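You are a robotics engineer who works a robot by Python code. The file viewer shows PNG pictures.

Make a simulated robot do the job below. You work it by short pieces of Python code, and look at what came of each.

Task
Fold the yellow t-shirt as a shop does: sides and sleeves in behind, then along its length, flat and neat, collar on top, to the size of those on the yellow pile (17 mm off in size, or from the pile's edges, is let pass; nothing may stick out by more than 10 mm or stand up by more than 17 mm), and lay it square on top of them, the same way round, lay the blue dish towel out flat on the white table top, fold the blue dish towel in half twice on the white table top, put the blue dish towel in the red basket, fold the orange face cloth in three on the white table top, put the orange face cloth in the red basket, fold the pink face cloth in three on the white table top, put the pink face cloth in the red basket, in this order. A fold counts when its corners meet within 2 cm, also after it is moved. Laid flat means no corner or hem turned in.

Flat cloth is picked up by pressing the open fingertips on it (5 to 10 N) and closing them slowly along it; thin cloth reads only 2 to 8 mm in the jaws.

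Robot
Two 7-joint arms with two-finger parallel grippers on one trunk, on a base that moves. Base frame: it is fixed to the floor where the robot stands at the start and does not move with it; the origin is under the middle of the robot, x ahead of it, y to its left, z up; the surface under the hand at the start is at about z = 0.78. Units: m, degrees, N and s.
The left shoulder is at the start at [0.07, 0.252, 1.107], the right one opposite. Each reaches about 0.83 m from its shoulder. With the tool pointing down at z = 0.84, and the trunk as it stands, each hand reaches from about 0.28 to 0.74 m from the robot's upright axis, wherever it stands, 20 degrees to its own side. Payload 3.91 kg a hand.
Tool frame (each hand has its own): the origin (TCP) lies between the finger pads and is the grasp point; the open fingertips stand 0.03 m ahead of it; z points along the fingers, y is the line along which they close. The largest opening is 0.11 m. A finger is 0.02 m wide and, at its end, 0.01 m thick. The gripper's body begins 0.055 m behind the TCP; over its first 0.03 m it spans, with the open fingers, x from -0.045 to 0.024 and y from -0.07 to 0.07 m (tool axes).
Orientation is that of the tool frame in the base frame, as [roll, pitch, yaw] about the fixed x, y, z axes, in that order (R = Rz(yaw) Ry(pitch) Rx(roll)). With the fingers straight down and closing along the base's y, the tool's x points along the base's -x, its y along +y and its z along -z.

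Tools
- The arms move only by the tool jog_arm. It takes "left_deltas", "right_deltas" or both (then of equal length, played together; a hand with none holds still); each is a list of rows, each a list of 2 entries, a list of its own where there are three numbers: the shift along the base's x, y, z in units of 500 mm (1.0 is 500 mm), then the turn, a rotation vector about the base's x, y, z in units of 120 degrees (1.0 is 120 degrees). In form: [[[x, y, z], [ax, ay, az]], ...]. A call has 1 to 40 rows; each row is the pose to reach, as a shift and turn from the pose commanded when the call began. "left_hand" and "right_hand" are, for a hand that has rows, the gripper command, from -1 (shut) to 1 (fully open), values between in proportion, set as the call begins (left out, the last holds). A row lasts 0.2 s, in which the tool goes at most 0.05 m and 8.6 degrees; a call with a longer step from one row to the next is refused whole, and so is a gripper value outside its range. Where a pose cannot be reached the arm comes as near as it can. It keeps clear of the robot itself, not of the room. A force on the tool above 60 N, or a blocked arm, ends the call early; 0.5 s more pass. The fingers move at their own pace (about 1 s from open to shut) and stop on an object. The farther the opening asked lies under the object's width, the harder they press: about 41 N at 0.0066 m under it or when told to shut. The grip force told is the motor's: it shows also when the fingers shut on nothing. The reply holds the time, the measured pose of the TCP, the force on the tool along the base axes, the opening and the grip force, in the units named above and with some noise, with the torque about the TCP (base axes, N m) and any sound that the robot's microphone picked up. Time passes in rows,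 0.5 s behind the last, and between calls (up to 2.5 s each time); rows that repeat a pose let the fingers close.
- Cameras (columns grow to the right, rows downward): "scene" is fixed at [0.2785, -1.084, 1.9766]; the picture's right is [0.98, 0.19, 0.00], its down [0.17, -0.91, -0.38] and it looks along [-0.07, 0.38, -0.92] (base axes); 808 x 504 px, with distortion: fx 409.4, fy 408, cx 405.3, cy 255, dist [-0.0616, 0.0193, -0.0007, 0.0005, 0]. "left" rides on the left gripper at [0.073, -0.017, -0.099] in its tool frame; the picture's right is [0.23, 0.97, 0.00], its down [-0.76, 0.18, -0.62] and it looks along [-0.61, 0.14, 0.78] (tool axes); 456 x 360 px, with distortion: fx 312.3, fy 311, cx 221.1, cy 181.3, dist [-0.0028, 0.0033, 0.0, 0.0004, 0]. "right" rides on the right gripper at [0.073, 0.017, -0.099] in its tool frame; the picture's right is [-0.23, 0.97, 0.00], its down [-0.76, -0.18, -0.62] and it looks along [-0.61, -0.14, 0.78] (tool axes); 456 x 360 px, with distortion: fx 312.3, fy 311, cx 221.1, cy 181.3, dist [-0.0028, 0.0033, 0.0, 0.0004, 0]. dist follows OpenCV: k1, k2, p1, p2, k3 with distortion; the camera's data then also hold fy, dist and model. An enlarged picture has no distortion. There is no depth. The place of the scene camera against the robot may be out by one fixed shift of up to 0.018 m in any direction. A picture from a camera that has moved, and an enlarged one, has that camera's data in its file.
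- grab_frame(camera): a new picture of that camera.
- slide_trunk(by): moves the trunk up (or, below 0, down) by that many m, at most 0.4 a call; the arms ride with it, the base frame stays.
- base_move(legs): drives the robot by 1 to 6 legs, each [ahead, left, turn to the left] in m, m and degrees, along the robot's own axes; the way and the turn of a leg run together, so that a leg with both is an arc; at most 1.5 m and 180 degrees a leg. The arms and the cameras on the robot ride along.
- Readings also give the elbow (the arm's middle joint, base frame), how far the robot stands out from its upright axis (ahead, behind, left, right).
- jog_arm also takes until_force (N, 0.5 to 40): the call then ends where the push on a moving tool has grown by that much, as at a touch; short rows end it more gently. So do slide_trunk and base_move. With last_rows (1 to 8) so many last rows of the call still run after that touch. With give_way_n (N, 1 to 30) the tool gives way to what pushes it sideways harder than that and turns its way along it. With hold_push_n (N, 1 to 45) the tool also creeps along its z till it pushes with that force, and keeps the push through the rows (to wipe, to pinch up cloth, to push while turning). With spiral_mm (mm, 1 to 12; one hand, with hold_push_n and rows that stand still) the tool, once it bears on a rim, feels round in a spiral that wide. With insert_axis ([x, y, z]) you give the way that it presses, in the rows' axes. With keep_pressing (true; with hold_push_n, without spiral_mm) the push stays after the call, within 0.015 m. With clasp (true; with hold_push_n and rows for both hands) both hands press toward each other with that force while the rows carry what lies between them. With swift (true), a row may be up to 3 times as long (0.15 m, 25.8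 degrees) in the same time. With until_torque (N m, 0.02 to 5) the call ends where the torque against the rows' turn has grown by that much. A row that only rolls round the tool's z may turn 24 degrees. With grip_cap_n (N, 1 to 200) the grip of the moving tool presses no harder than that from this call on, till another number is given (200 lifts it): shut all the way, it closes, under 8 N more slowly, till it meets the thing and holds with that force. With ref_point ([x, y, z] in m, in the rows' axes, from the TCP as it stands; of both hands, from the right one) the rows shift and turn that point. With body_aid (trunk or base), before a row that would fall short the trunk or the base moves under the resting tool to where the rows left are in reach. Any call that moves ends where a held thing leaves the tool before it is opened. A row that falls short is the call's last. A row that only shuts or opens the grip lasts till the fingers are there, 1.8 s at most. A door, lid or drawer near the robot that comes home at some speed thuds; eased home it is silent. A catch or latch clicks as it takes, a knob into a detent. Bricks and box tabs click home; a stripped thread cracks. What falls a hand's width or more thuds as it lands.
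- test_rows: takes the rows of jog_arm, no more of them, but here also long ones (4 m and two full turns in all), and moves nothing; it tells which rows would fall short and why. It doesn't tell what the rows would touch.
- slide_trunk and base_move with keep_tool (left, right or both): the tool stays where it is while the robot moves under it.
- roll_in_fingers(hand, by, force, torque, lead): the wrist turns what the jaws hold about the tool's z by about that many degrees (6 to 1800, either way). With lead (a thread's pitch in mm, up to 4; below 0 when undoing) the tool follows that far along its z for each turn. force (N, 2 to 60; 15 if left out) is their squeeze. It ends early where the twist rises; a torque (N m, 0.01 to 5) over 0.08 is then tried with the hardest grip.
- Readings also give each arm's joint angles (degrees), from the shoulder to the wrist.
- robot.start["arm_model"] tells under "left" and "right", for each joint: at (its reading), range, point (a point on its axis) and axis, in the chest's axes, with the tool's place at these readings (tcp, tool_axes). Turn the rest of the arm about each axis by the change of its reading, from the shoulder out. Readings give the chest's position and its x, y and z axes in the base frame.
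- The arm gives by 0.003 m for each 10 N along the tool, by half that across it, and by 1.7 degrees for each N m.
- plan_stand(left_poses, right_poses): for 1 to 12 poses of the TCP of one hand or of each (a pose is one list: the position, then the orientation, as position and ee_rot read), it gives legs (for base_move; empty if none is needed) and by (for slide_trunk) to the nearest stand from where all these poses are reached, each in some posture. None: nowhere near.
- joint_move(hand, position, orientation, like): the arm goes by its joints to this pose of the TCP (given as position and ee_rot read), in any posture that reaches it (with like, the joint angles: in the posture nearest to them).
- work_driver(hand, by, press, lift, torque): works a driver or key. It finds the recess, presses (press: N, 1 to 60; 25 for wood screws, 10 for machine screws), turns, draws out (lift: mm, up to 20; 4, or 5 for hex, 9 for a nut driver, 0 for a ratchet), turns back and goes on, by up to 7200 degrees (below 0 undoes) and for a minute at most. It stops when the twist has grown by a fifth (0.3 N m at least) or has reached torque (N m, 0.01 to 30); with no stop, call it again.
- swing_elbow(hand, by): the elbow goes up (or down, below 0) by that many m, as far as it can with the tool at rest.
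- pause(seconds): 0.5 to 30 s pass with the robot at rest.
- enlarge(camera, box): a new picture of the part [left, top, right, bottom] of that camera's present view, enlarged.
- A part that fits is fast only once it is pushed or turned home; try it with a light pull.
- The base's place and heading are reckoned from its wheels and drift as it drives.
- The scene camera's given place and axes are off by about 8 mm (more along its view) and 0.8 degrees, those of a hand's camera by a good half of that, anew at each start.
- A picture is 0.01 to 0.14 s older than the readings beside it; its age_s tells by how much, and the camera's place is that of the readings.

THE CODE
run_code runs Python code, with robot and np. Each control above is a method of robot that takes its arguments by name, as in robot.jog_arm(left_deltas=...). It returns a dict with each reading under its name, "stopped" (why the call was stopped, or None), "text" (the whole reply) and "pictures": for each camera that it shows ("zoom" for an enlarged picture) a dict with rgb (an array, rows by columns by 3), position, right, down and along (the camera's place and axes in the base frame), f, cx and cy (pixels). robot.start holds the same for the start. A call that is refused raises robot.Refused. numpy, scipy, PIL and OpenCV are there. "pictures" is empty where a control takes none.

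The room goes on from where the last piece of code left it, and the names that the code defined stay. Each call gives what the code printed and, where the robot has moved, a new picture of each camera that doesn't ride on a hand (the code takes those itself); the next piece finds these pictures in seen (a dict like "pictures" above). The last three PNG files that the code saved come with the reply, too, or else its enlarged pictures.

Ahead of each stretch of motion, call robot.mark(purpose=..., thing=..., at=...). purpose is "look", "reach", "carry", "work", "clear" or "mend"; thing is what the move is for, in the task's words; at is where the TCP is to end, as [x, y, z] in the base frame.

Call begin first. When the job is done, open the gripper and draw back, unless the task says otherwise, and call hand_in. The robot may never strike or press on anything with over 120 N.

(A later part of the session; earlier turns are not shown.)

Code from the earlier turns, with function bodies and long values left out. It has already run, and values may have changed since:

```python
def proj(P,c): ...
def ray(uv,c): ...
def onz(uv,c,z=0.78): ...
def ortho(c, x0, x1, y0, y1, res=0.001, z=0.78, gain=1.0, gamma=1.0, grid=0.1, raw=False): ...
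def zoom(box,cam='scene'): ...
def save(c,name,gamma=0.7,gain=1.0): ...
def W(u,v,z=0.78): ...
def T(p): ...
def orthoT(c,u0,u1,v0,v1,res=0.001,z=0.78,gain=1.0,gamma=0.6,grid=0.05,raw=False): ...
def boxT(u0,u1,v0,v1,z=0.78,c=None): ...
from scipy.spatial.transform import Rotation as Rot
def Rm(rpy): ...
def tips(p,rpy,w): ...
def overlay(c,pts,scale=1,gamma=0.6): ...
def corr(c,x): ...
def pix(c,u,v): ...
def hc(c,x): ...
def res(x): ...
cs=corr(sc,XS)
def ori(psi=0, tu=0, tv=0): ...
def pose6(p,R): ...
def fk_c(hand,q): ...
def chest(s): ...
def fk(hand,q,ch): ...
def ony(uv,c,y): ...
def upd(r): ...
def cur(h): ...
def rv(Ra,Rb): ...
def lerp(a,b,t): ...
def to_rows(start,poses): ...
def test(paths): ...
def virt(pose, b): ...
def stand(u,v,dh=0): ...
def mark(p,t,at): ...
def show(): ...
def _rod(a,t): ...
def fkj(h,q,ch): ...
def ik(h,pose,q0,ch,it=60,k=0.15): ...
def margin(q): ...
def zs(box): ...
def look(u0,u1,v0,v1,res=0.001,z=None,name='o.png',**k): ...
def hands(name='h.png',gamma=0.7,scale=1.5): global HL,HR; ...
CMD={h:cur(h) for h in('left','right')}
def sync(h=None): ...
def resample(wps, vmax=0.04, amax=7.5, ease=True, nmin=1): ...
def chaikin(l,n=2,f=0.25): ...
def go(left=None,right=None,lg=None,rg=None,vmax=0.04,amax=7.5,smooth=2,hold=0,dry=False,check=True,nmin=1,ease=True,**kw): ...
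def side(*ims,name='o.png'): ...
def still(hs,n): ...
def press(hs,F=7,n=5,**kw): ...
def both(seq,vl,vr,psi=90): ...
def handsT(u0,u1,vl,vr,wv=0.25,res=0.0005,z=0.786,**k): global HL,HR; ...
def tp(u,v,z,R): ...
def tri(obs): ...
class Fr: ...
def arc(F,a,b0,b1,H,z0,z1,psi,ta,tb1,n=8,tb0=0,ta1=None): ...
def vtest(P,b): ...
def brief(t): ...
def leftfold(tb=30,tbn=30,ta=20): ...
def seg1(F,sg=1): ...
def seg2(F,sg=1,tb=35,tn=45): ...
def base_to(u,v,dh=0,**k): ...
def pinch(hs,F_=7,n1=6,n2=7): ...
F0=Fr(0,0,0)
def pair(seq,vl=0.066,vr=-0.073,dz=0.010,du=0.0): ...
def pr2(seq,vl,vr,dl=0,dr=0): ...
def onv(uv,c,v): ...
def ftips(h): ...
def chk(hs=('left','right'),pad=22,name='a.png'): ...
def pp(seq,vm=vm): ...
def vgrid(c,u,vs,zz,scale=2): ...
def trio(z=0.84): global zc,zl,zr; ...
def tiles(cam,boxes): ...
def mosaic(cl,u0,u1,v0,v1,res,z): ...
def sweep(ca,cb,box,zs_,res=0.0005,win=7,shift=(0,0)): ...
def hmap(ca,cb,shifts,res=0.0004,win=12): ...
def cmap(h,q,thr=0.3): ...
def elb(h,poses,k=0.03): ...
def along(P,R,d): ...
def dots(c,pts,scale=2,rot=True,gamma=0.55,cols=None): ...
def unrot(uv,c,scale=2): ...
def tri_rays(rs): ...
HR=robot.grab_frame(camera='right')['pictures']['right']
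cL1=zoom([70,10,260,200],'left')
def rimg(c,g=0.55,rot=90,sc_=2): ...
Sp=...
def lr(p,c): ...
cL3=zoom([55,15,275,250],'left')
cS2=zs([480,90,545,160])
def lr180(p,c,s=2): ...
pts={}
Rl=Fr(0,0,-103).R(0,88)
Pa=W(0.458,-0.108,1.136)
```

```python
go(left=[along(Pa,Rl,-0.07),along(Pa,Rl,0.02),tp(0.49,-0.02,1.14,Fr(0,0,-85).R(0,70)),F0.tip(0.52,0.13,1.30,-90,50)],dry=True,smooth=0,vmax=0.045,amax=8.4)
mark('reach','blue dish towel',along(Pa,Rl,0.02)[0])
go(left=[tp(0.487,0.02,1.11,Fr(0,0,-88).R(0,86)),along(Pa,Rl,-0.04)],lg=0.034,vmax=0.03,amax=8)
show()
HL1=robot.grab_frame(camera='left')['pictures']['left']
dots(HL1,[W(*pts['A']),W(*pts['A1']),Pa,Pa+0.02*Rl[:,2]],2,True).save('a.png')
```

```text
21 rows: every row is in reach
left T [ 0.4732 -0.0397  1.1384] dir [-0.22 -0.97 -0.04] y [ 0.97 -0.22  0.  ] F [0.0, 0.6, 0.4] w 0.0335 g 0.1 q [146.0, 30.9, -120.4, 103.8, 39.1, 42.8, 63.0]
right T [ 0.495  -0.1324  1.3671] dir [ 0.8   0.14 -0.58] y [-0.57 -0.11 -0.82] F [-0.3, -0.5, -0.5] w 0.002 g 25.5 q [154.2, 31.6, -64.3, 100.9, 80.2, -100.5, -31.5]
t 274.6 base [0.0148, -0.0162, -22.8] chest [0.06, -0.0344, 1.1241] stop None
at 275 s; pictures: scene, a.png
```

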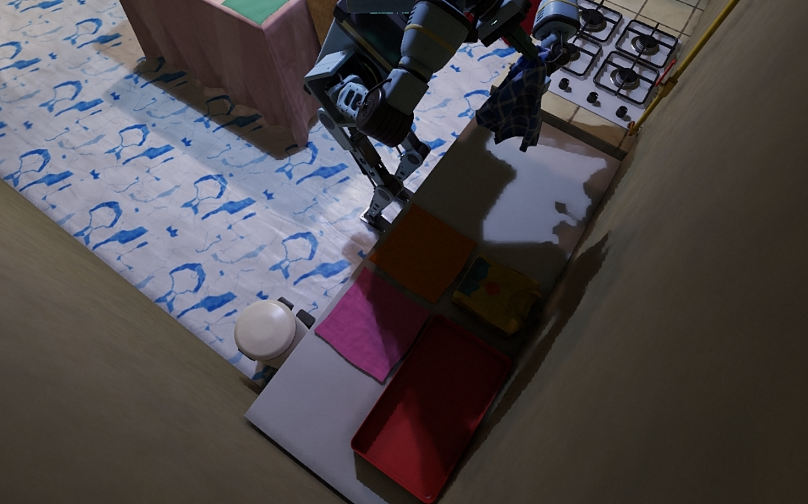

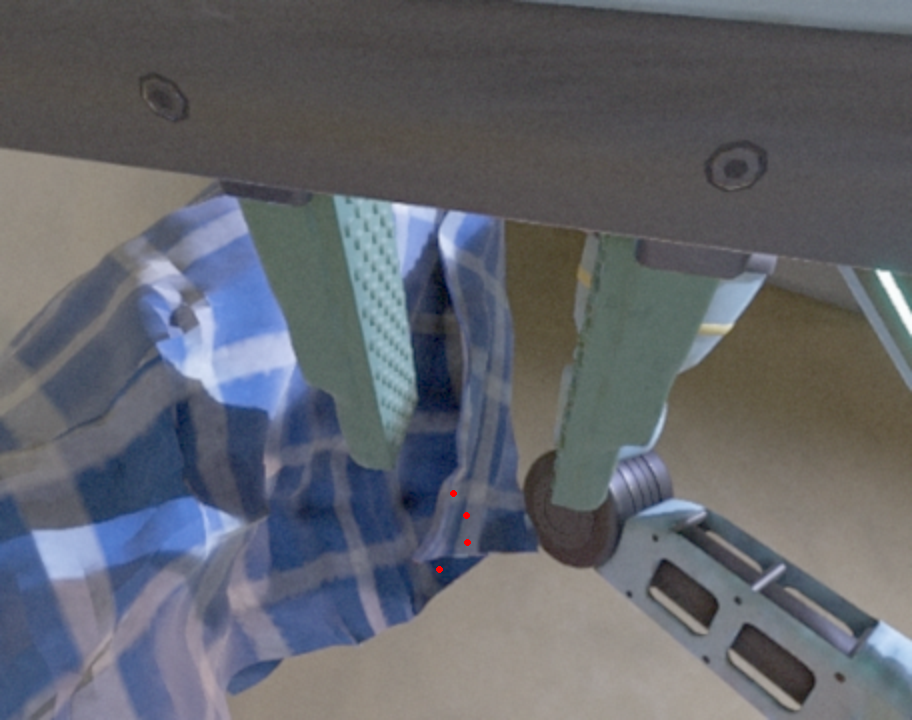

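```python
print(tri_rays([lr180((615,363),cL3),lr180((417,560),HL1)]),tri_rays([lr180((615,363),cL3),lr180((417,560),HL1),lr((457,475),cL1)]))
print(tri_rays([lr180((627,298),cL3),lr180((450,487),HL1)]))
print(tri_rays([lr180((680,296),cL3),lr180((478,495),HL1)]))
```

```text
(array([ 0.4668, -0.1192,  1.124 ]), [0.0009, 0.0009]) (array([ 0.4642, -0.1086,  1.1193]), [0.0008, 0.0038, 0.004])
(array([ 0.4637, -0.1184,  1.1469]), [0.0004, 0.0004])
(array([ 0.4515, -0.1389,  1.1571]), [0.0007, 0.0007])
at 275 s; pictures: none, as the robot has not moved
```

```python
Pa=W(0.460,-0.113,1.138)
go(left=[along(Pa,Rl,0.02)],vmax=0.02,hold=1)
r=upd(robot.jog_arm(**still(['left'],1),left_hand=-1,grip_cap_n=25)); show()
hands()
```

```text
left T [ 0.4621 -0.1031  1.1389] dir [-0.22 -0.97 -0.04] y [ 0.98 -0.22  0.  ] F [0.3, 0.4, 0.7] w 0.002 g 24.4 q [142.5, 23.3, -114.6, 102.0, 42.3, 35.3, 61.1]
right T [ 0.4952 -0.1328  1.367 ] dir [ 0.8   0.15 -0.58] y [-0.57 -0.1  -0.82] F [-0.2, -1.0, -0.5] w 0.002 g 25.1 q [154.2, 31.6, -64.3, 100.9, 80.2, -100.5, -31.5]
t 278.5 base [0.0148, -0.0162, -22.8] chest [0.06, -0.0346, 1.1241] stop None
at 279 s; pictures: scene, h.png
```

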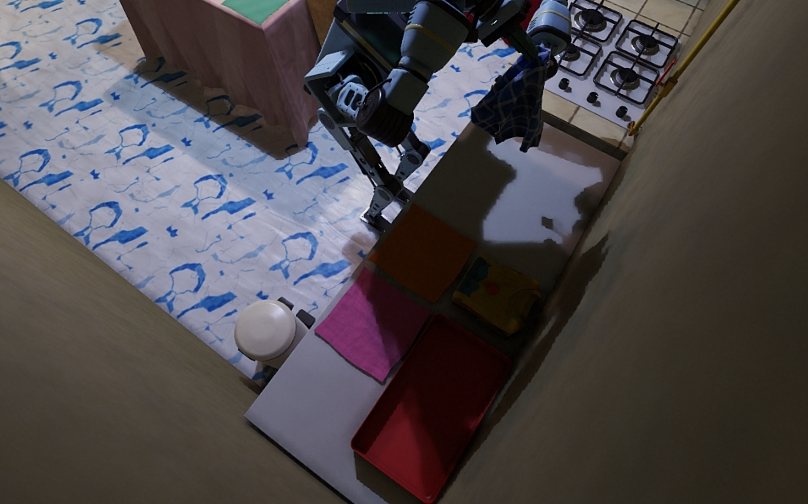

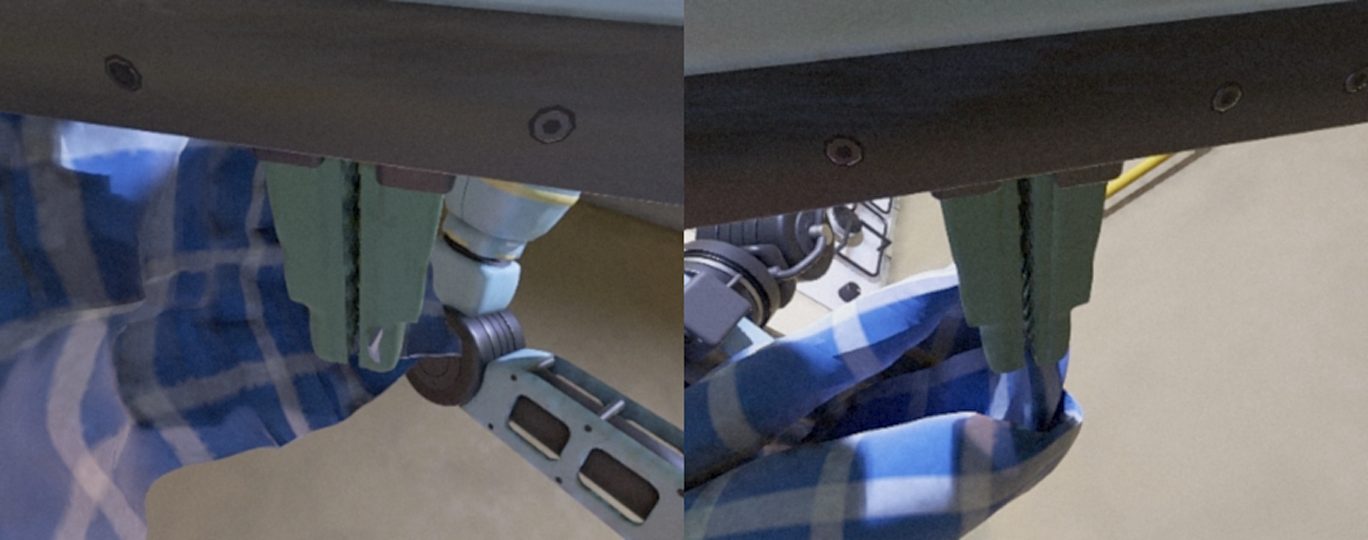

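```python
Pl=F0.tip(0.52,0.115,1.33,-90,50)
mark('work','blue dish towel',Pl[0])
path=[tp(0.46,-0.04,1.15,Fr(0,0,-90).R(0,75)),tp(0.49,0.06,1.22,Rot.from_matrix(np.array([Fr(0,0,-90).R(0,60),Pl[1]])).mean().as_matrix()),Pl]
go(left=path,vmax=0.035,amax=8,dry=True)
elb('left',path)
```

```text
15 rows: every row is in reach
left [ 156.   39. -119.  116.   20.   24.   88.] 0.0 elbow [0.31  0.435 1.271] wrist [0.46  0.172 1.207]
left [163.  41. -93. 109. -65.  65. 163.] 0.0 elbow [0.28  0.441 1.3  ] wrist [0.398 0.169 1.387]
left [162.  30. -77.  99. -94. 101. 158.] 0.0 elbow [0.301 0.383 1.327] wrist [0.351 0.115 1.471]
at 279 s; pictures: scene
```

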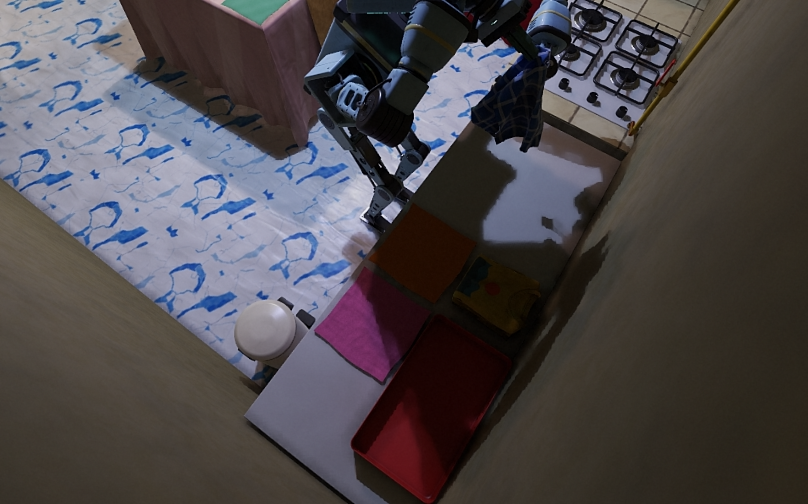

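```python
path=[tp(0.475,-0.07,1.13,Fr(0,0,-75).R(0,85)),tp(0.50,-0.02,1.14,Fr(0,0,-50).R(-10,78)),tp(0.52,0.06,1.22,Fr(0,0,-25).R(-50,65)),F0.tip(0.52,0.115,1.33,-90,55)]
go(left=path,vmax=0.035,amax=8,dry=True)
Pp=resample({'left':chaikin([CMD['left']]+path,2)},0.035,8,True,1)['left']
elb('left',Pp)
```

```text
18 rows: every row is in reach
left [ 138.   28. -108.  106.   34.   27.   66.] 0.0 elbow [0.379 0.374 1.206] wrist [0.492 0.094 1.146]
left [ 135.   33. -103.  112.   32.   16.   68.] 0.0 elbow [0.37  0.402 1.19 ] wrist [0.469 0.112 1.147]
left [132.  37. -99. 118.  32.   5.  67.] 0.0 elbow [0.36  0.423 1.177] wrist [0.445 0.128 1.149]
left [130.  41. -95. 124.  34.  -7.  64.] 0.0 elbow [0.352 0.439 1.164] wrist [0.423 0.139 1.154]
left [126.  43. -89. 128.  36. -18.  60.] 0.0 elbow [0.347 0.449 1.15 ] wrist [0.403 0.145 1.161]
left [124.  44. -84. 131.  37. -30.  58.] 0.0 elbow [0.345 0.452 1.14 ] wrist [0.385 0.148 1.171]
left [124.  44. -80. 133.  40. -40.  54.] 0.0 elbow [0.345 0.452 1.142] wrist [0.372 0.148 1.187]
left [125.  43. -77. 134.  45. -49.  48.] 0.0 elbow [0.344 0.451 1.151] wrist [0.362 0.149 1.208]
left [127.  43. -74. 133.  50. -57.  41.] 0.0 elbow [0.344 0.449 1.16 ] wrist [0.355 0.149 1.231]
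left [129.  42. -70. 132.  55. -64.  34.] 0.0 elbow [0.345 0.446 1.17 ] wrist [0.35  0.149 1.255]
left [131.  41. -68. 131.  59. -71.  27.] 0.0 elbow [0.346 0.441 1.181] wrist [0.346 0.148 1.278]
left [133.  39. -66. 128.  62. -77.  20.] 0.0 elbow [0.347 0.435 1.195] wrist [0.343 0.146 1.303]
left [137.  38. -65. 125.  66. -83.  13.] 0.0 elbow [0.346 0.428 1.212] wrist [0.341 0.143 1.33 ]
left [141.  36. -65. 121.  70. -89.   5.] 0.0 elbow [0.343 0.42  1.233] wrist [0.339 0.138 1.359]
left [145.  35. -66. 116.  73. -94.  -2.] 0.0 elbow [0.338 0.411 1.255] wrist [0.339 0.132 1.388]
left [150.  33. -67. 111.  76. -98.  -9.] 0.0 elbow [0.331 0.401 1.277] wrist [0.339 0.126 1.417]
left [ 154.   31.  -69.  106.   77. -102.  -17.] 0.0 elbow [0.323 0.39  1.298] wrist [0.34  0.118 1.445]
left [ 156.   30.  -70.  103.   78. -104.  -21.] 0.0 elbow [0.319 0.385 1.307] wrist [0.34  0.115 1.456]
at 279 s; pictures: scene
```

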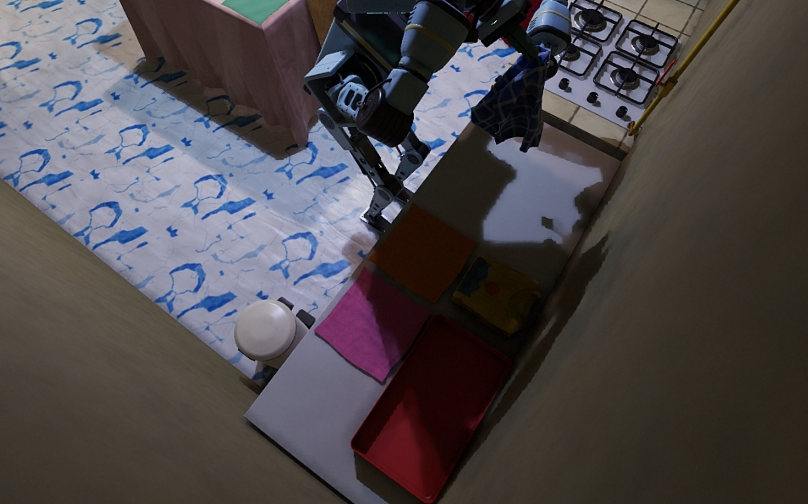

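```python
mark('work','blue dish towel',path[-1][0])
go(left=path,vmax=0.035,amax=8,hold=2)
show(); hands()
uv=proj(np.array([W(0.52,-0.13,1.36),W(0.52,0.12,1.36),W(0.52,-0.13,0.9),W(0.52,0.12,0.9)]),cs)
c=zs([int(uv[:,0].min()-30),int(max(0,uv[:,1].min()-10)),int(uv[:,0].max()+30),int(uv[:,1].max()+10)]); save(c,'a.png',0.5)
```

```text
left T [0.4951 0.1155 1.3473] dir [ 0.82  0.   -0.57] y [0.57 0.   0.82] F [-0.1, 0.3, 0.1] w 0.002 g 24.6 q [160.7, 30.9, -75.5, 103.2, 80.9, -99.7, -20.0]
right T [ 0.4951 -0.1325  1.367 ] dir [ 0.8   0.15 -0.58] y [-0.57 -0.1  -0.82] F [-0.4, -0.4, -0.6] w 0.002 g 25.2 q [154.2, 31.6, -64.3, 101.0, 80.2, -100.4, -31.5]
t 282.6 base [0.0149, -0.0161, -22.8] chest [0.0601, -0.0344, 1.1242] stop None
at 284 s; pictures: scene, h.png, a.png
```

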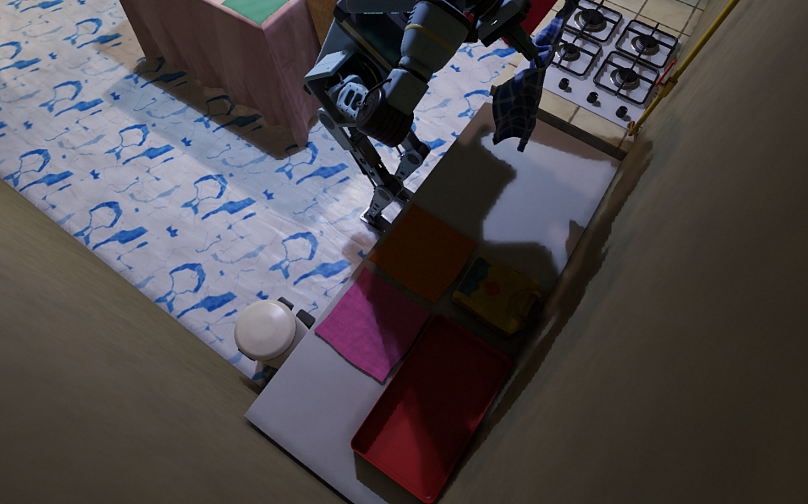

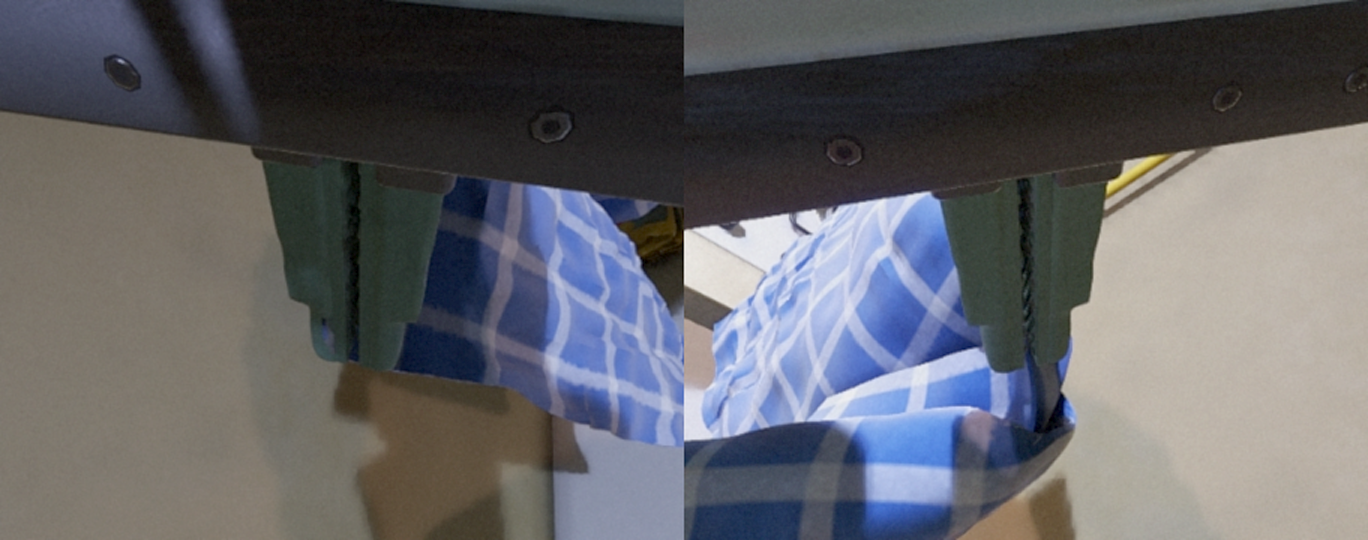

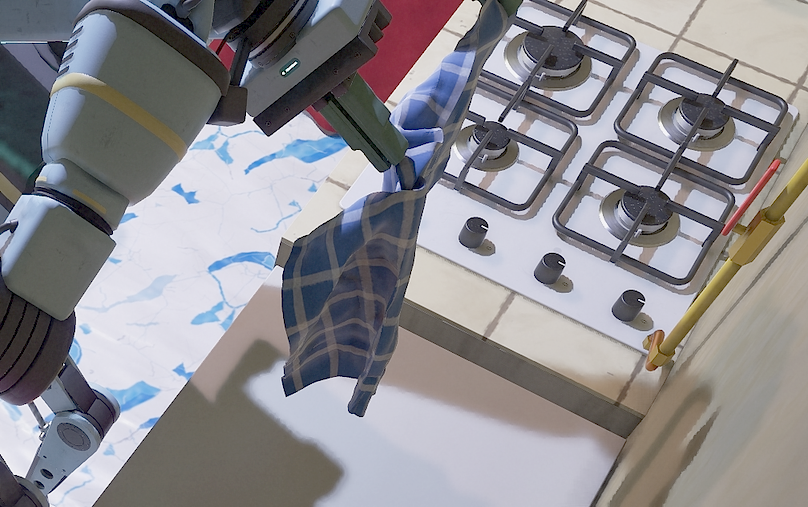

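```python
Pl=F0.tip(0.52,0.175,1.34,-90,55)
mark('work','blue dish towel',Pl[0])
go(left=[Pl],vmax=0.005,until_force=3.5,ease=False)
show(); hands()
c=zs([490,0,600,110]); save(c,'a.png',0.5)
```

```text
STOPPED stopped in row 7 (left hand): the force on the tool changed by as much as was asked; the commanded pose now lies on the row's line, as far along as the tool got
left T [0.4947 0.1364 1.3512] dir [ 0.82 -0.   -0.57] y [ 0.57 -0.    0.82] F [-1.0, -1.9, 0.4] w 0.002 g 24.7 q [160.3, 33.9, -74.5, 104.0, 81.2, -99.9, -22.4]
right T [ 0.4951 -0.1306  1.3667] dir [ 0.8   0.15 -0.58] y [-0.57 -0.11 -0.82] F [0.9, 2.1, -0.7] w 0.0023 g 26.2 q [154.1, 31.4, -64.3, 100.9, 80.1, -100.4, -31.3]
t 285.7 base [0.0148, -0.0162, -22.8] chest [0.0599, -0.0347, 1.1242] stop stopped in row 7 (left hand): the force on the tool changed by as much as was asked; the commanded pose now lies on the row's line, as far along as the tool got
at 287 s; pictures: scene, h.png, a.png
```

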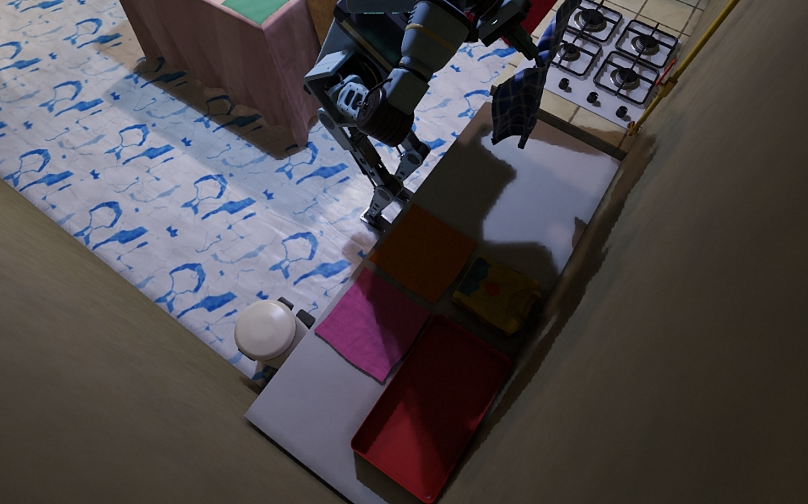

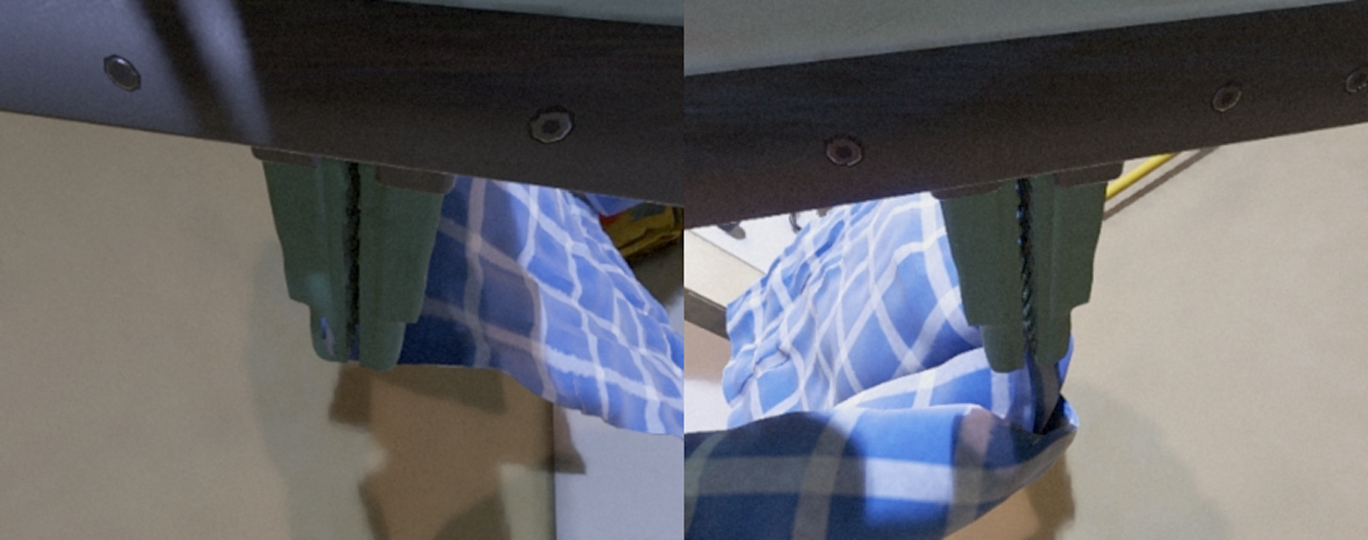

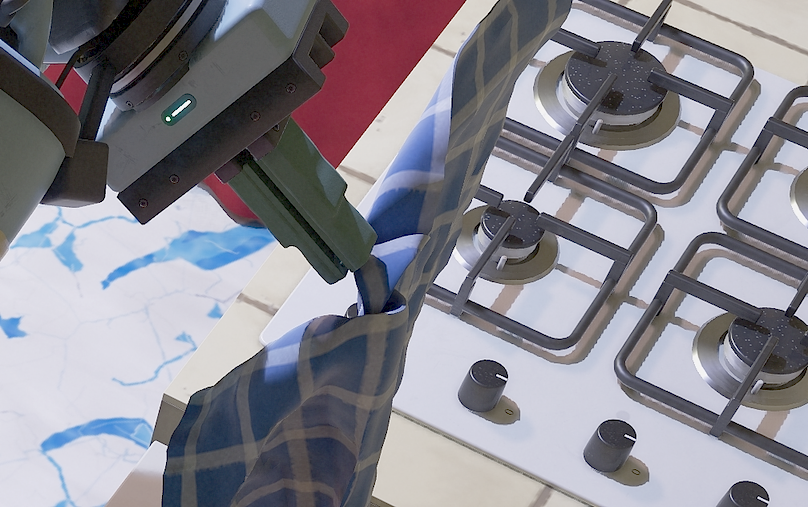

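```python
c1=zoom([150,30,456,272],'right'); rimg(c1,0.6,180,2).save('a.png')
c2=zs([515,35,555,75]); save(c2,'b.png',0.5)
c3=zs([470,60,570,160]); save(c3,'c.png',0.45)
print(T(c1['position']))
```

```text
[ 0.41905085 -0.2185913   1.4102    ]
at 287 s; pictures: a.png, b.png, c.png
```

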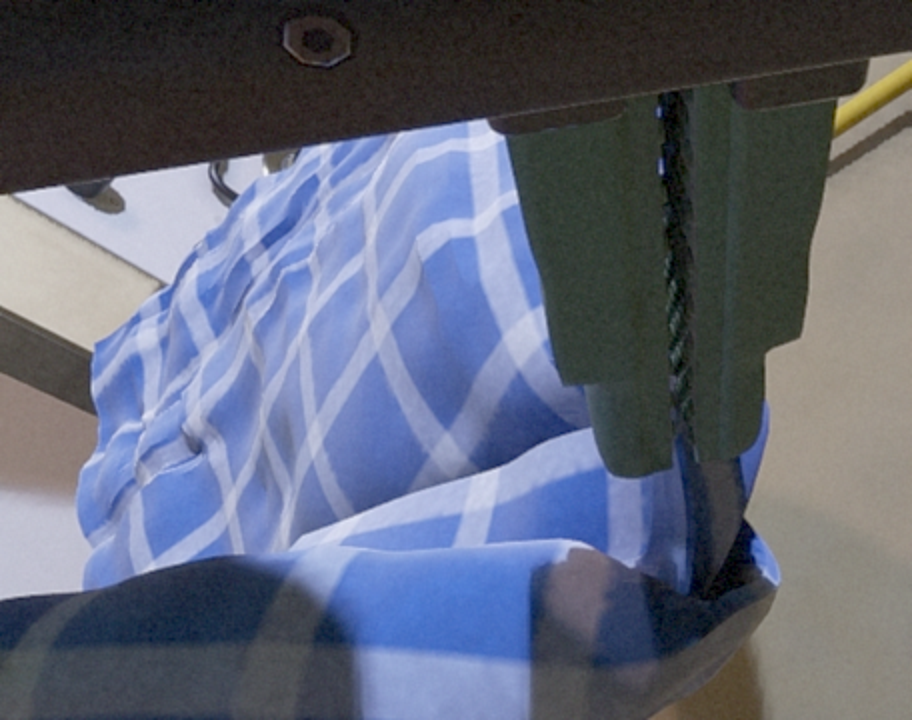

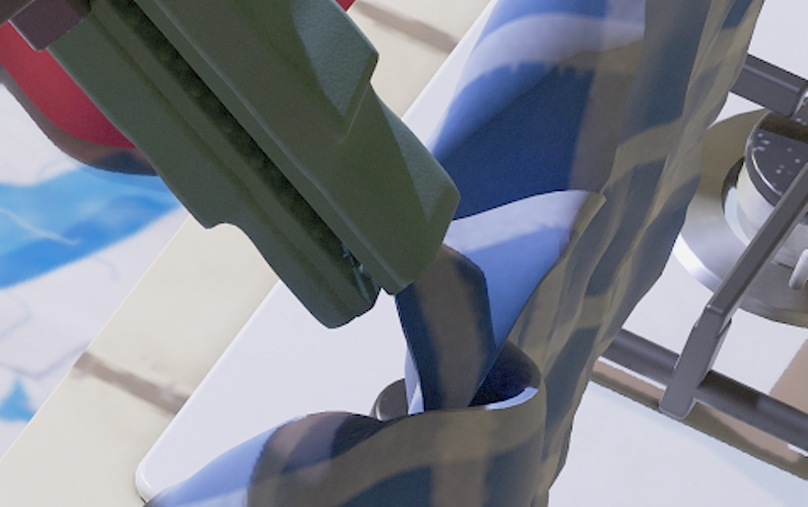

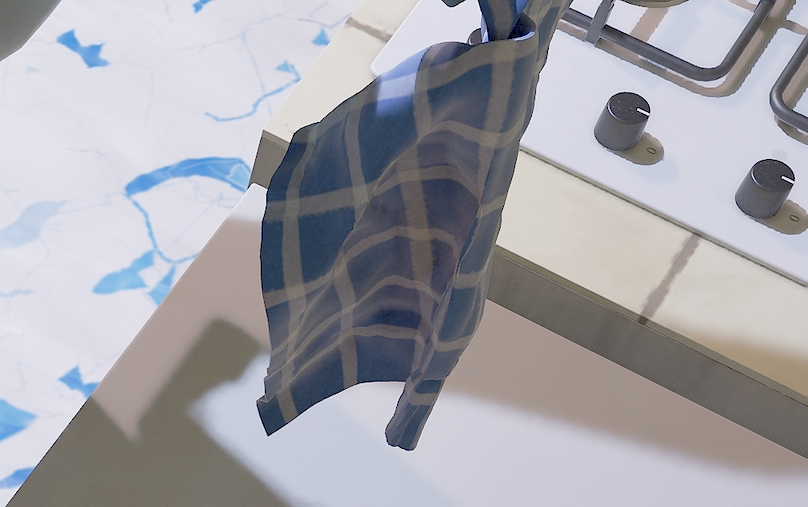

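```python
p,R=cur('right'); tip=p+0.03*R[:,2]; print('tip',T(tip).round(4))
for nm,a,b in (('tongue',(705,597),(455,405)),('collar',(780,575),(542,385)),('kink',(767,405),(605,200)),('collar2',(570,542),(325,412)),('ftip',(697,460),(392,292))):
    P,e=tri_rays([lr180(a,c1),(np.asarray(c2['position']),ray(b,c2))]); print(nm,P,e,'tool',(R.T@(W(*P)-tip)).round(3))
```

```text
tip [ 0.5192 -0.1262  1.3494]
tongue [ 0.5385 -0.1424  1.3391] [0.0055, 0.0055] tool [ 0.019 -0.001  0.019]
collar [ 0.5507 -0.1375  1.3466] [0.005, 0.005] tool [ 0.017 -0.014  0.025]
kink [ 0.5439 -0.107   1.356 ] [0.0072, 0.0072] tool [-0.014 -0.021  0.019]
collar2 [ 0.5172 -0.1385  1.327 ] [0.0025, 0.0025] tool [0.012 0.021 0.009]
ftip [ 0.5202 -0.1335  1.3502] [0.0025, 0.0025] tool [ 0.007 -0.    -0.001]
at 287 s; pictures: none, as the robot has not moved
```

```python
for a in ((95,348),(80,500),(85,585)):
    for b in ((412,448),(390,440),(470,340),(488,290),(268,435)):
        P,e=tri_rays([lr180(a,c1),(np.asarray(c3['position']),ray(b,c3))]); 
        if e[0]<0.015: print(a,b,P,e)
c4=zoom([0,40,260,250],'left'); rimg(c4,0.6,180,2).save('a.png')
c5=zoom([300,0,456,125],'right'); rimg(c5,0.6,180,2).save('b.png')
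```

```text
(80, 500) (470, 340) [0.5592 0.045  0.9921] [0.0062, 0.0062]
(80, 500) (488, 290) [0.5521 0.0302 1.0346] [0.0057, 0.0057]
(85, 585) (470, 340) [ 0.5621 -0.009   1.0392] [0.0022, 0.0022]
(85, 585) (488, 290) [ 0.5546 -0.0213  1.0792] [0.0127, 0.0127]
at 287 s; pictures: a.png, b.png
```

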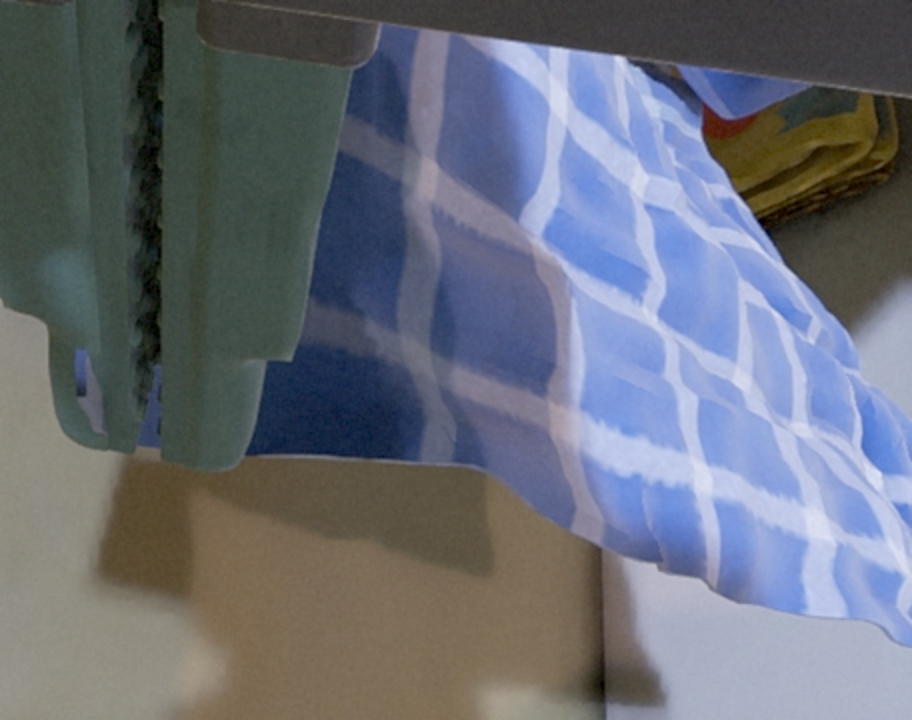

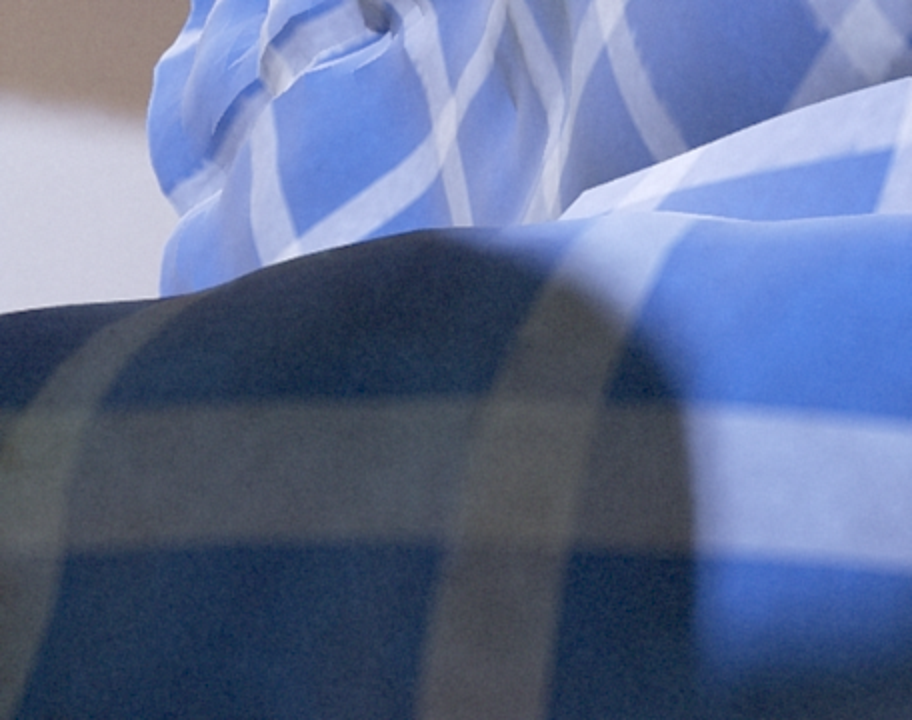

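```python
Rr=Fr(0,0,70).R(0,84)
pr=[tp(0.52,-0.11,1.24,Fr(0,0,25).R(50,65)),tp(0.52,-0.07,1.15,Fr(0,0,50).R(12,78)),tp(0.52,-0.04,1.11,Rr)]
pl=[F0.tip(0.52,0.09,1.34,-90,55),F0.tip(0.52,0.06,1.345,-90,55),F0.tip(0.52,0.045,1.35,-90,55)]
PP=resample({'left':chaikin([CMD['left']]+pl,2),'right':chaikin([CMD['right']]+pr,2)},0.035,8,True,1)
print([round(float(np.linalg.norm(a[0]+0.03*a[1][:,2]-b[0]-0.03*b[1][:,2])),3) for a,b in zip(PP['left'],PP['right'])])
go(left=pl,right=pr,vmax=0.035,amax=8,dry=True)
elb('right',PP['right'][::3]); elb('left',PP['left'][-1:])
```

```text
[0.257, 0.245, 0.235, 0.228, 0.223, 0.221, 0.22, 0.222, 0.225, 0.23, 0.236, 0.243, 0.251, 0.255]
14 rows: every row is in reach
right [152.  33. -63. 104.  80. -99. -27.] 0.0 elbow [ 0.326 -0.418  1.287] wrist [ 0.342 -0.165  1.462]
right [139.  40. -60. 120.  73. -88.  -2.] 0.0 elbow [ 0.335 -0.456  1.224] wrist [ 0.342 -0.188  1.377]
right [124.  47. -57. 130.  65. -72.  16.] 0.0 elbow [ 0.332 -0.485  1.152] wrist [ 0.353 -0.211  1.294]
right [106.  51. -53. 133.  59. -51.  24.] 0.0 elbow [ 0.315 -0.503  1.08 ] wrist [ 0.381 -0.233  1.215]
right [ 95.  52. -57. 125.  82. -27.   2.] 0.0 elbow [ 0.303 -0.505  1.04 ] wrist [ 0.435 -0.245  1.143]
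left [ 160.   18.  -72.   93.   78. -104.  -19.] 0.0 elbow [0.323 0.32  1.337] wrist [0.34  0.045 1.476]
at 287 s; pictures: scene
```

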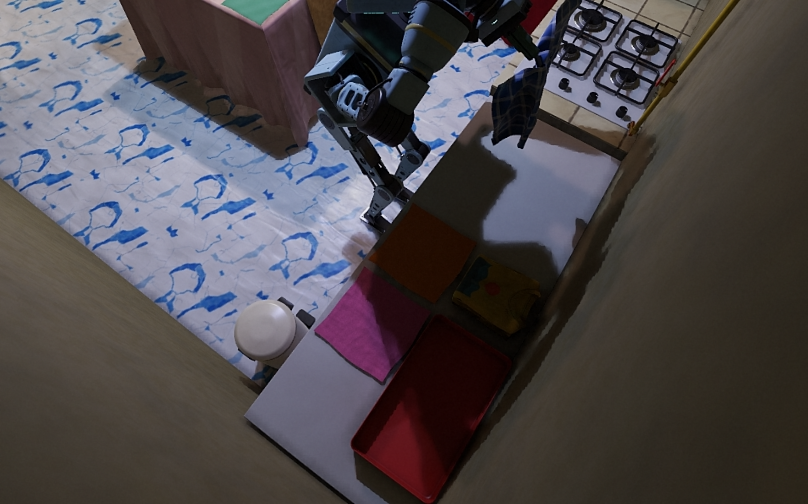

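```python
mark('mend','blue dish towel',pr[-1][0])
go(left=pl,right=pr,vmax=0.035,amax=8,hold=2)
Pr=W(0.52,-0.04,1.11)
go(right=[along(Pr+np.array([0,0,-0.03]),Rr,-0.07)],rg=0.045,vmax=0.015,hold=4)
show(); hands()
uv=proj(np.array([W(0.52,-0.05,1.2),W(0.52,0.1,1.3),W(0.52,-0.05,0.85),W(0.52,0.1,0.85)]),cs)
c=zs([int(uv[:,0].min()-30),int(max(0,uv[:,1].min()-10)),int(uv[:,0].max()+30),int(uv[:,1].max()+10)]); save(c,'a.png',0.5)
```

```text
left T [0.496  0.0459 1.3672] dir [ 0.82 -0.   -0.57] y [0.57 0.   0.82] F [-0.1, 0.4, -0.1] w 0.002 g 25.1 q [162.9, 18.8, -76.0, 92.9, 80.3, -100.6, -18.2]
right T [ 0.4858 -0.1327  1.0903] dir [ 0.34  0.94 -0.1 ] y [-0.94  0.34  0.  ] F [-0.4, -0.5, -0.5] w 0.0449 g 0.1 q [84.2, 63.5, -50.5, 127.5, 112.9, -24.2, -29.0]
t 292.9 base [0.0148, -0.0162, -22.8] chest [0.0601, -0.0346, 1.1238] stop None
at 294 s; pictures: scene, h.png, a.png
```

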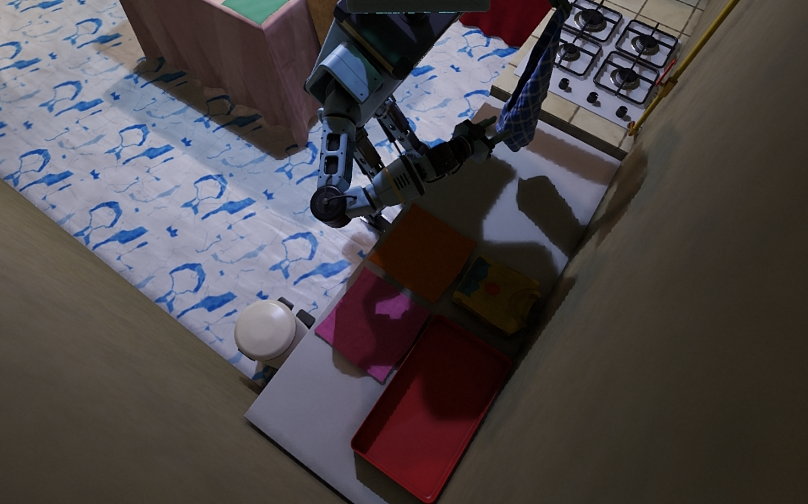

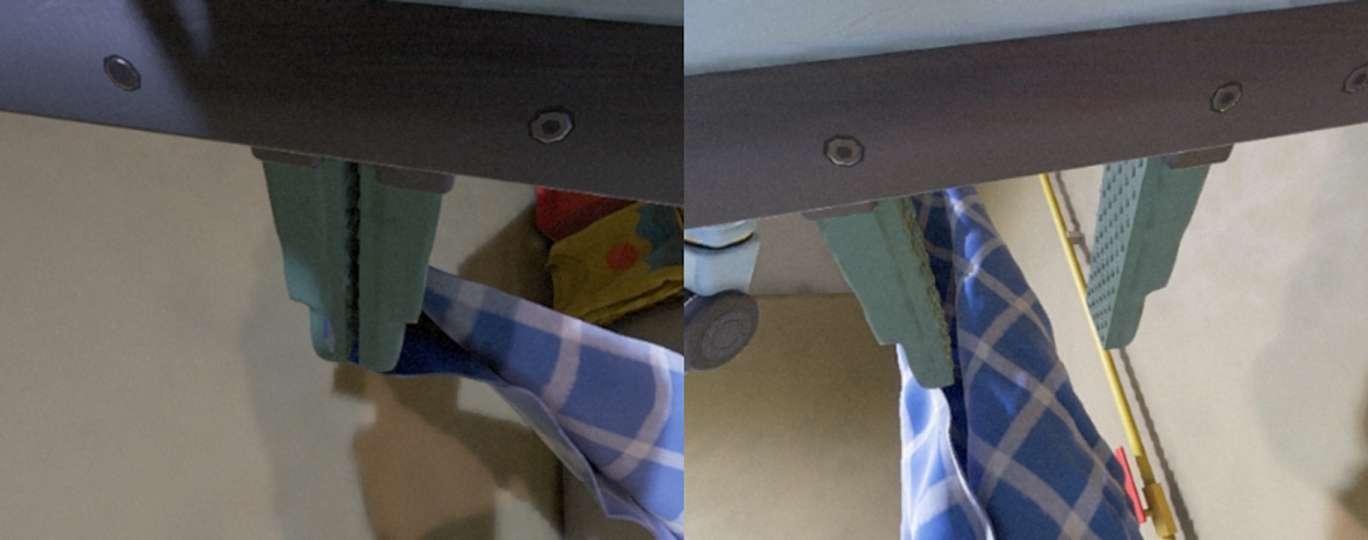

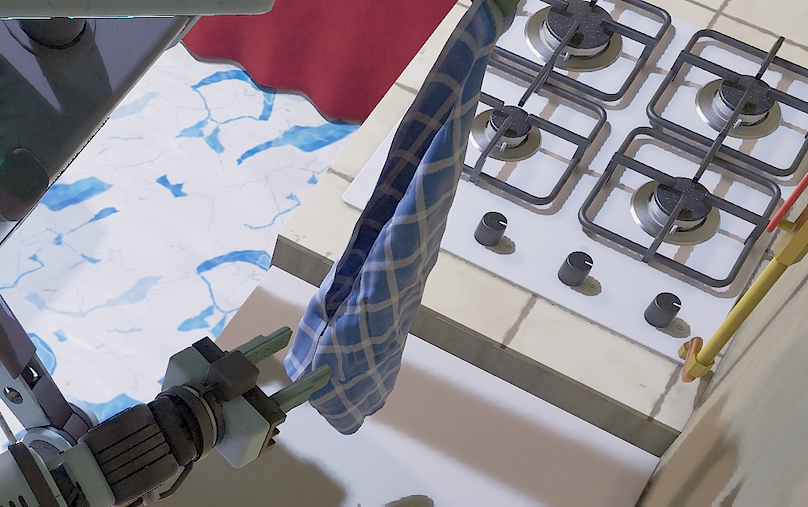

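```python
cS=zs([485,95,545,160]); save(cS,'a.png',0.45)
cR=zoom([130,0,360,235],'right'); rimg(cR,0.55,180,2).save('b.png')
cL=zoom([0,0,240,190],'left'); rimg(cL,0.55,180,2).save('c.png')
print(T(cR['position']),T(ray((250,0),HR)))
```

```text
[ 0.43332716 -0.22571568  1.0284    ] [0.34630427 1.10665726 0.06440998]
at 297 s; pictures: a.png, b.png, c.png
```

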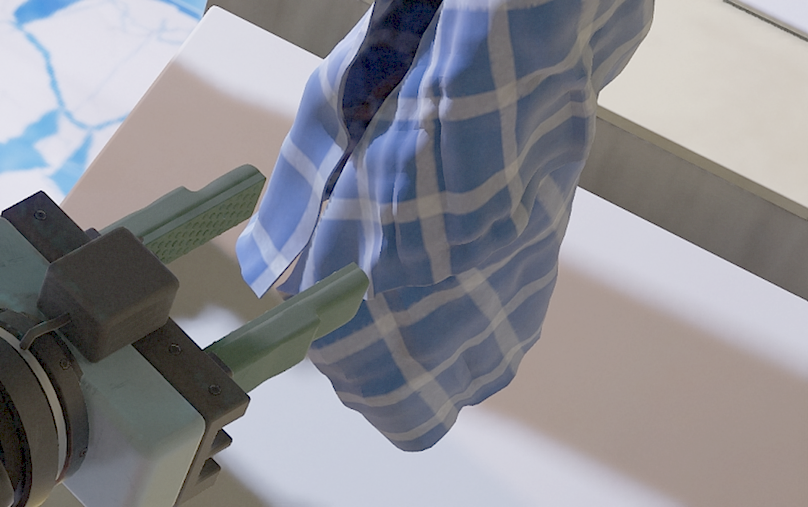

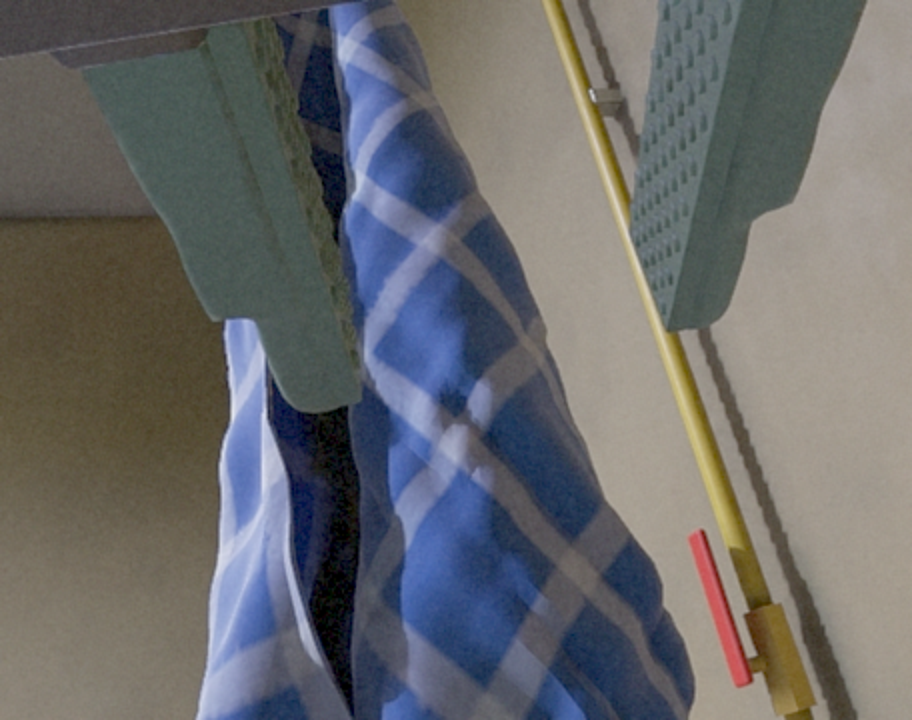

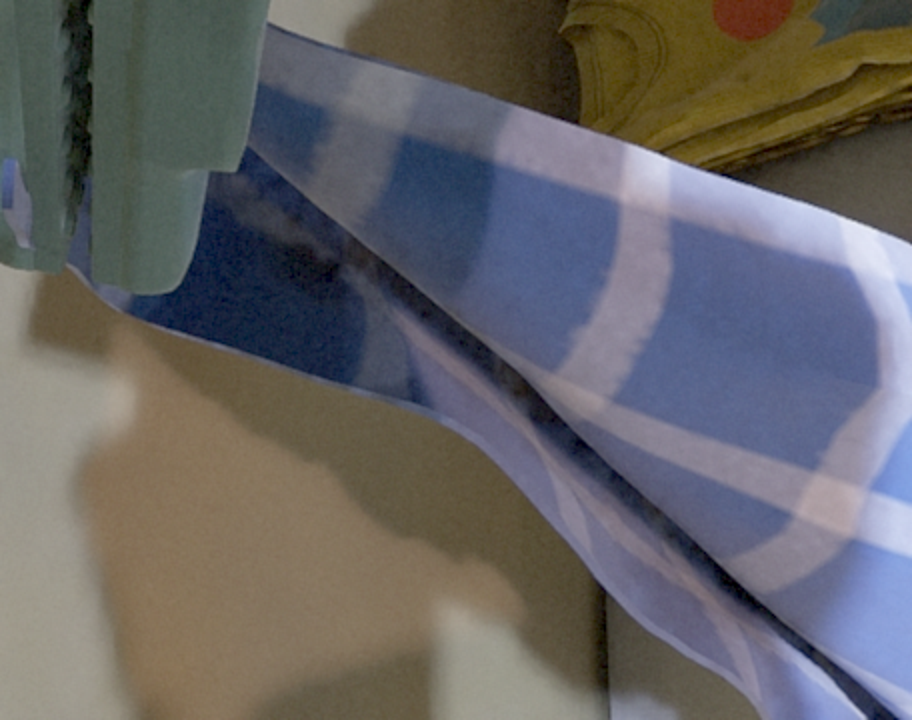

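```python
for z in (1.04,1.02,1.0,0.98,0.96,0.94): print(z,T(onz((260,297),cS,z)).round(3), T(onz((410,450),cS,z-0.15)).round(3))
for a in ((352,715),(300,590),(285,480)):
    for b in ((348,150),(343,115),(343,80),(355,55),(335,185)):
        P,e=tri_rays([lr180(a,cR),(np.asarray(cS['position']),ray(b,cS))])
        if e[0]<0.006: print(a,b,P,e)
```

```text
1.04 [ 0.484 -0.089  1.04 ] [0.544 0.003 0.89 ]
1.02 [ 0.48  -0.073  1.02 ] [0.542 0.019 0.87 ]
1.0 [ 0.476 -0.056  1.   ] [0.539 0.036 0.85 ]
0.98 [ 0.472 -0.039  0.98 ] [0.537 0.052 0.83 ]
0.96 [ 0.467 -0.022  0.96 ] [0.534 0.068 0.81 ]
0.94 [ 0.463 -0.005  0.94 ] [0.532 0.084 0.79 ]
(352, 715) (348, 150) [ 0.4806 -0.0149  1.0453] [0.0014, 0.0014]
(352, 715) (335, 185) [ 0.4807 -0.0286  1.043 ] [0.002, 0.002]
(300, 590) (343, 115) [ 0.4739 -0.0211  1.0677] [0.0007, 0.0007]
(300, 590) (343, 80) [ 0.4713 -0.0115  1.0709] [0.0039, 0.0039]
(300, 590) (355, 55) [ 0.4716 -0.0016  1.0734] [0.0056, 0.0056]
(285, 480) (343, 115) [ 0.4739 -0.0355  1.0844] [0.0045, 0.0045]
(285, 480) (343, 80) [ 0.4714 -0.0264  1.0883] [0.0001, 0.0001]
(285, 480) (355, 55) [ 0.4717 -0.0172  1.0915] [0.0014, 0.0014]
at 297 s; pictures: none, as the robot has not moved
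```

```python
Rr=Fr(0,0,75).R(0,82)
Pd=W(0.470,-0.035,0.995)
mark('reach','blue dish towel',along(Pd,Rr,0.02)[0])
go(right=[along(Pd,Rr,-0.06)],rg=0.036,vmax=0.03,hold=1)
show()
HR1=robot.grab_frame(camera='right')['pictures']['right']
dots(HR1,[W(0.472,-0.039,0.98),Pd],2,True).save('b.png')
cS=zs([485,95,545,160]); save(cS,'a.png',0.45)
```

```text
left T [0.496  0.0459 1.3672] dir [ 0.82 -0.   -0.57] y [0.57 0.   0.82] F [-0.1, 0.2, -0.1] w 0.002 g 25.1 q [162.9, 18.8, -76.0, 92.8, 80.3, -100.6, -18.3]
right T [ 0.4463 -0.1194  1.0076] dir [ 0.26  0.96 -0.14] y [-0.96  0.26  0.  ] F [-0.4, -0.6, -0.1] w 0.0359 g 0.0 q [70.4, 63.7, -51.1, 130.7, 116.7, -22.2, -45.4]
t 298.8 base [0.0148, -0.0162, -22.8] chest [0.0601, -0.0346, 1.1237] stop None
at 299 s; pictures: scene, b.png, a.png
```

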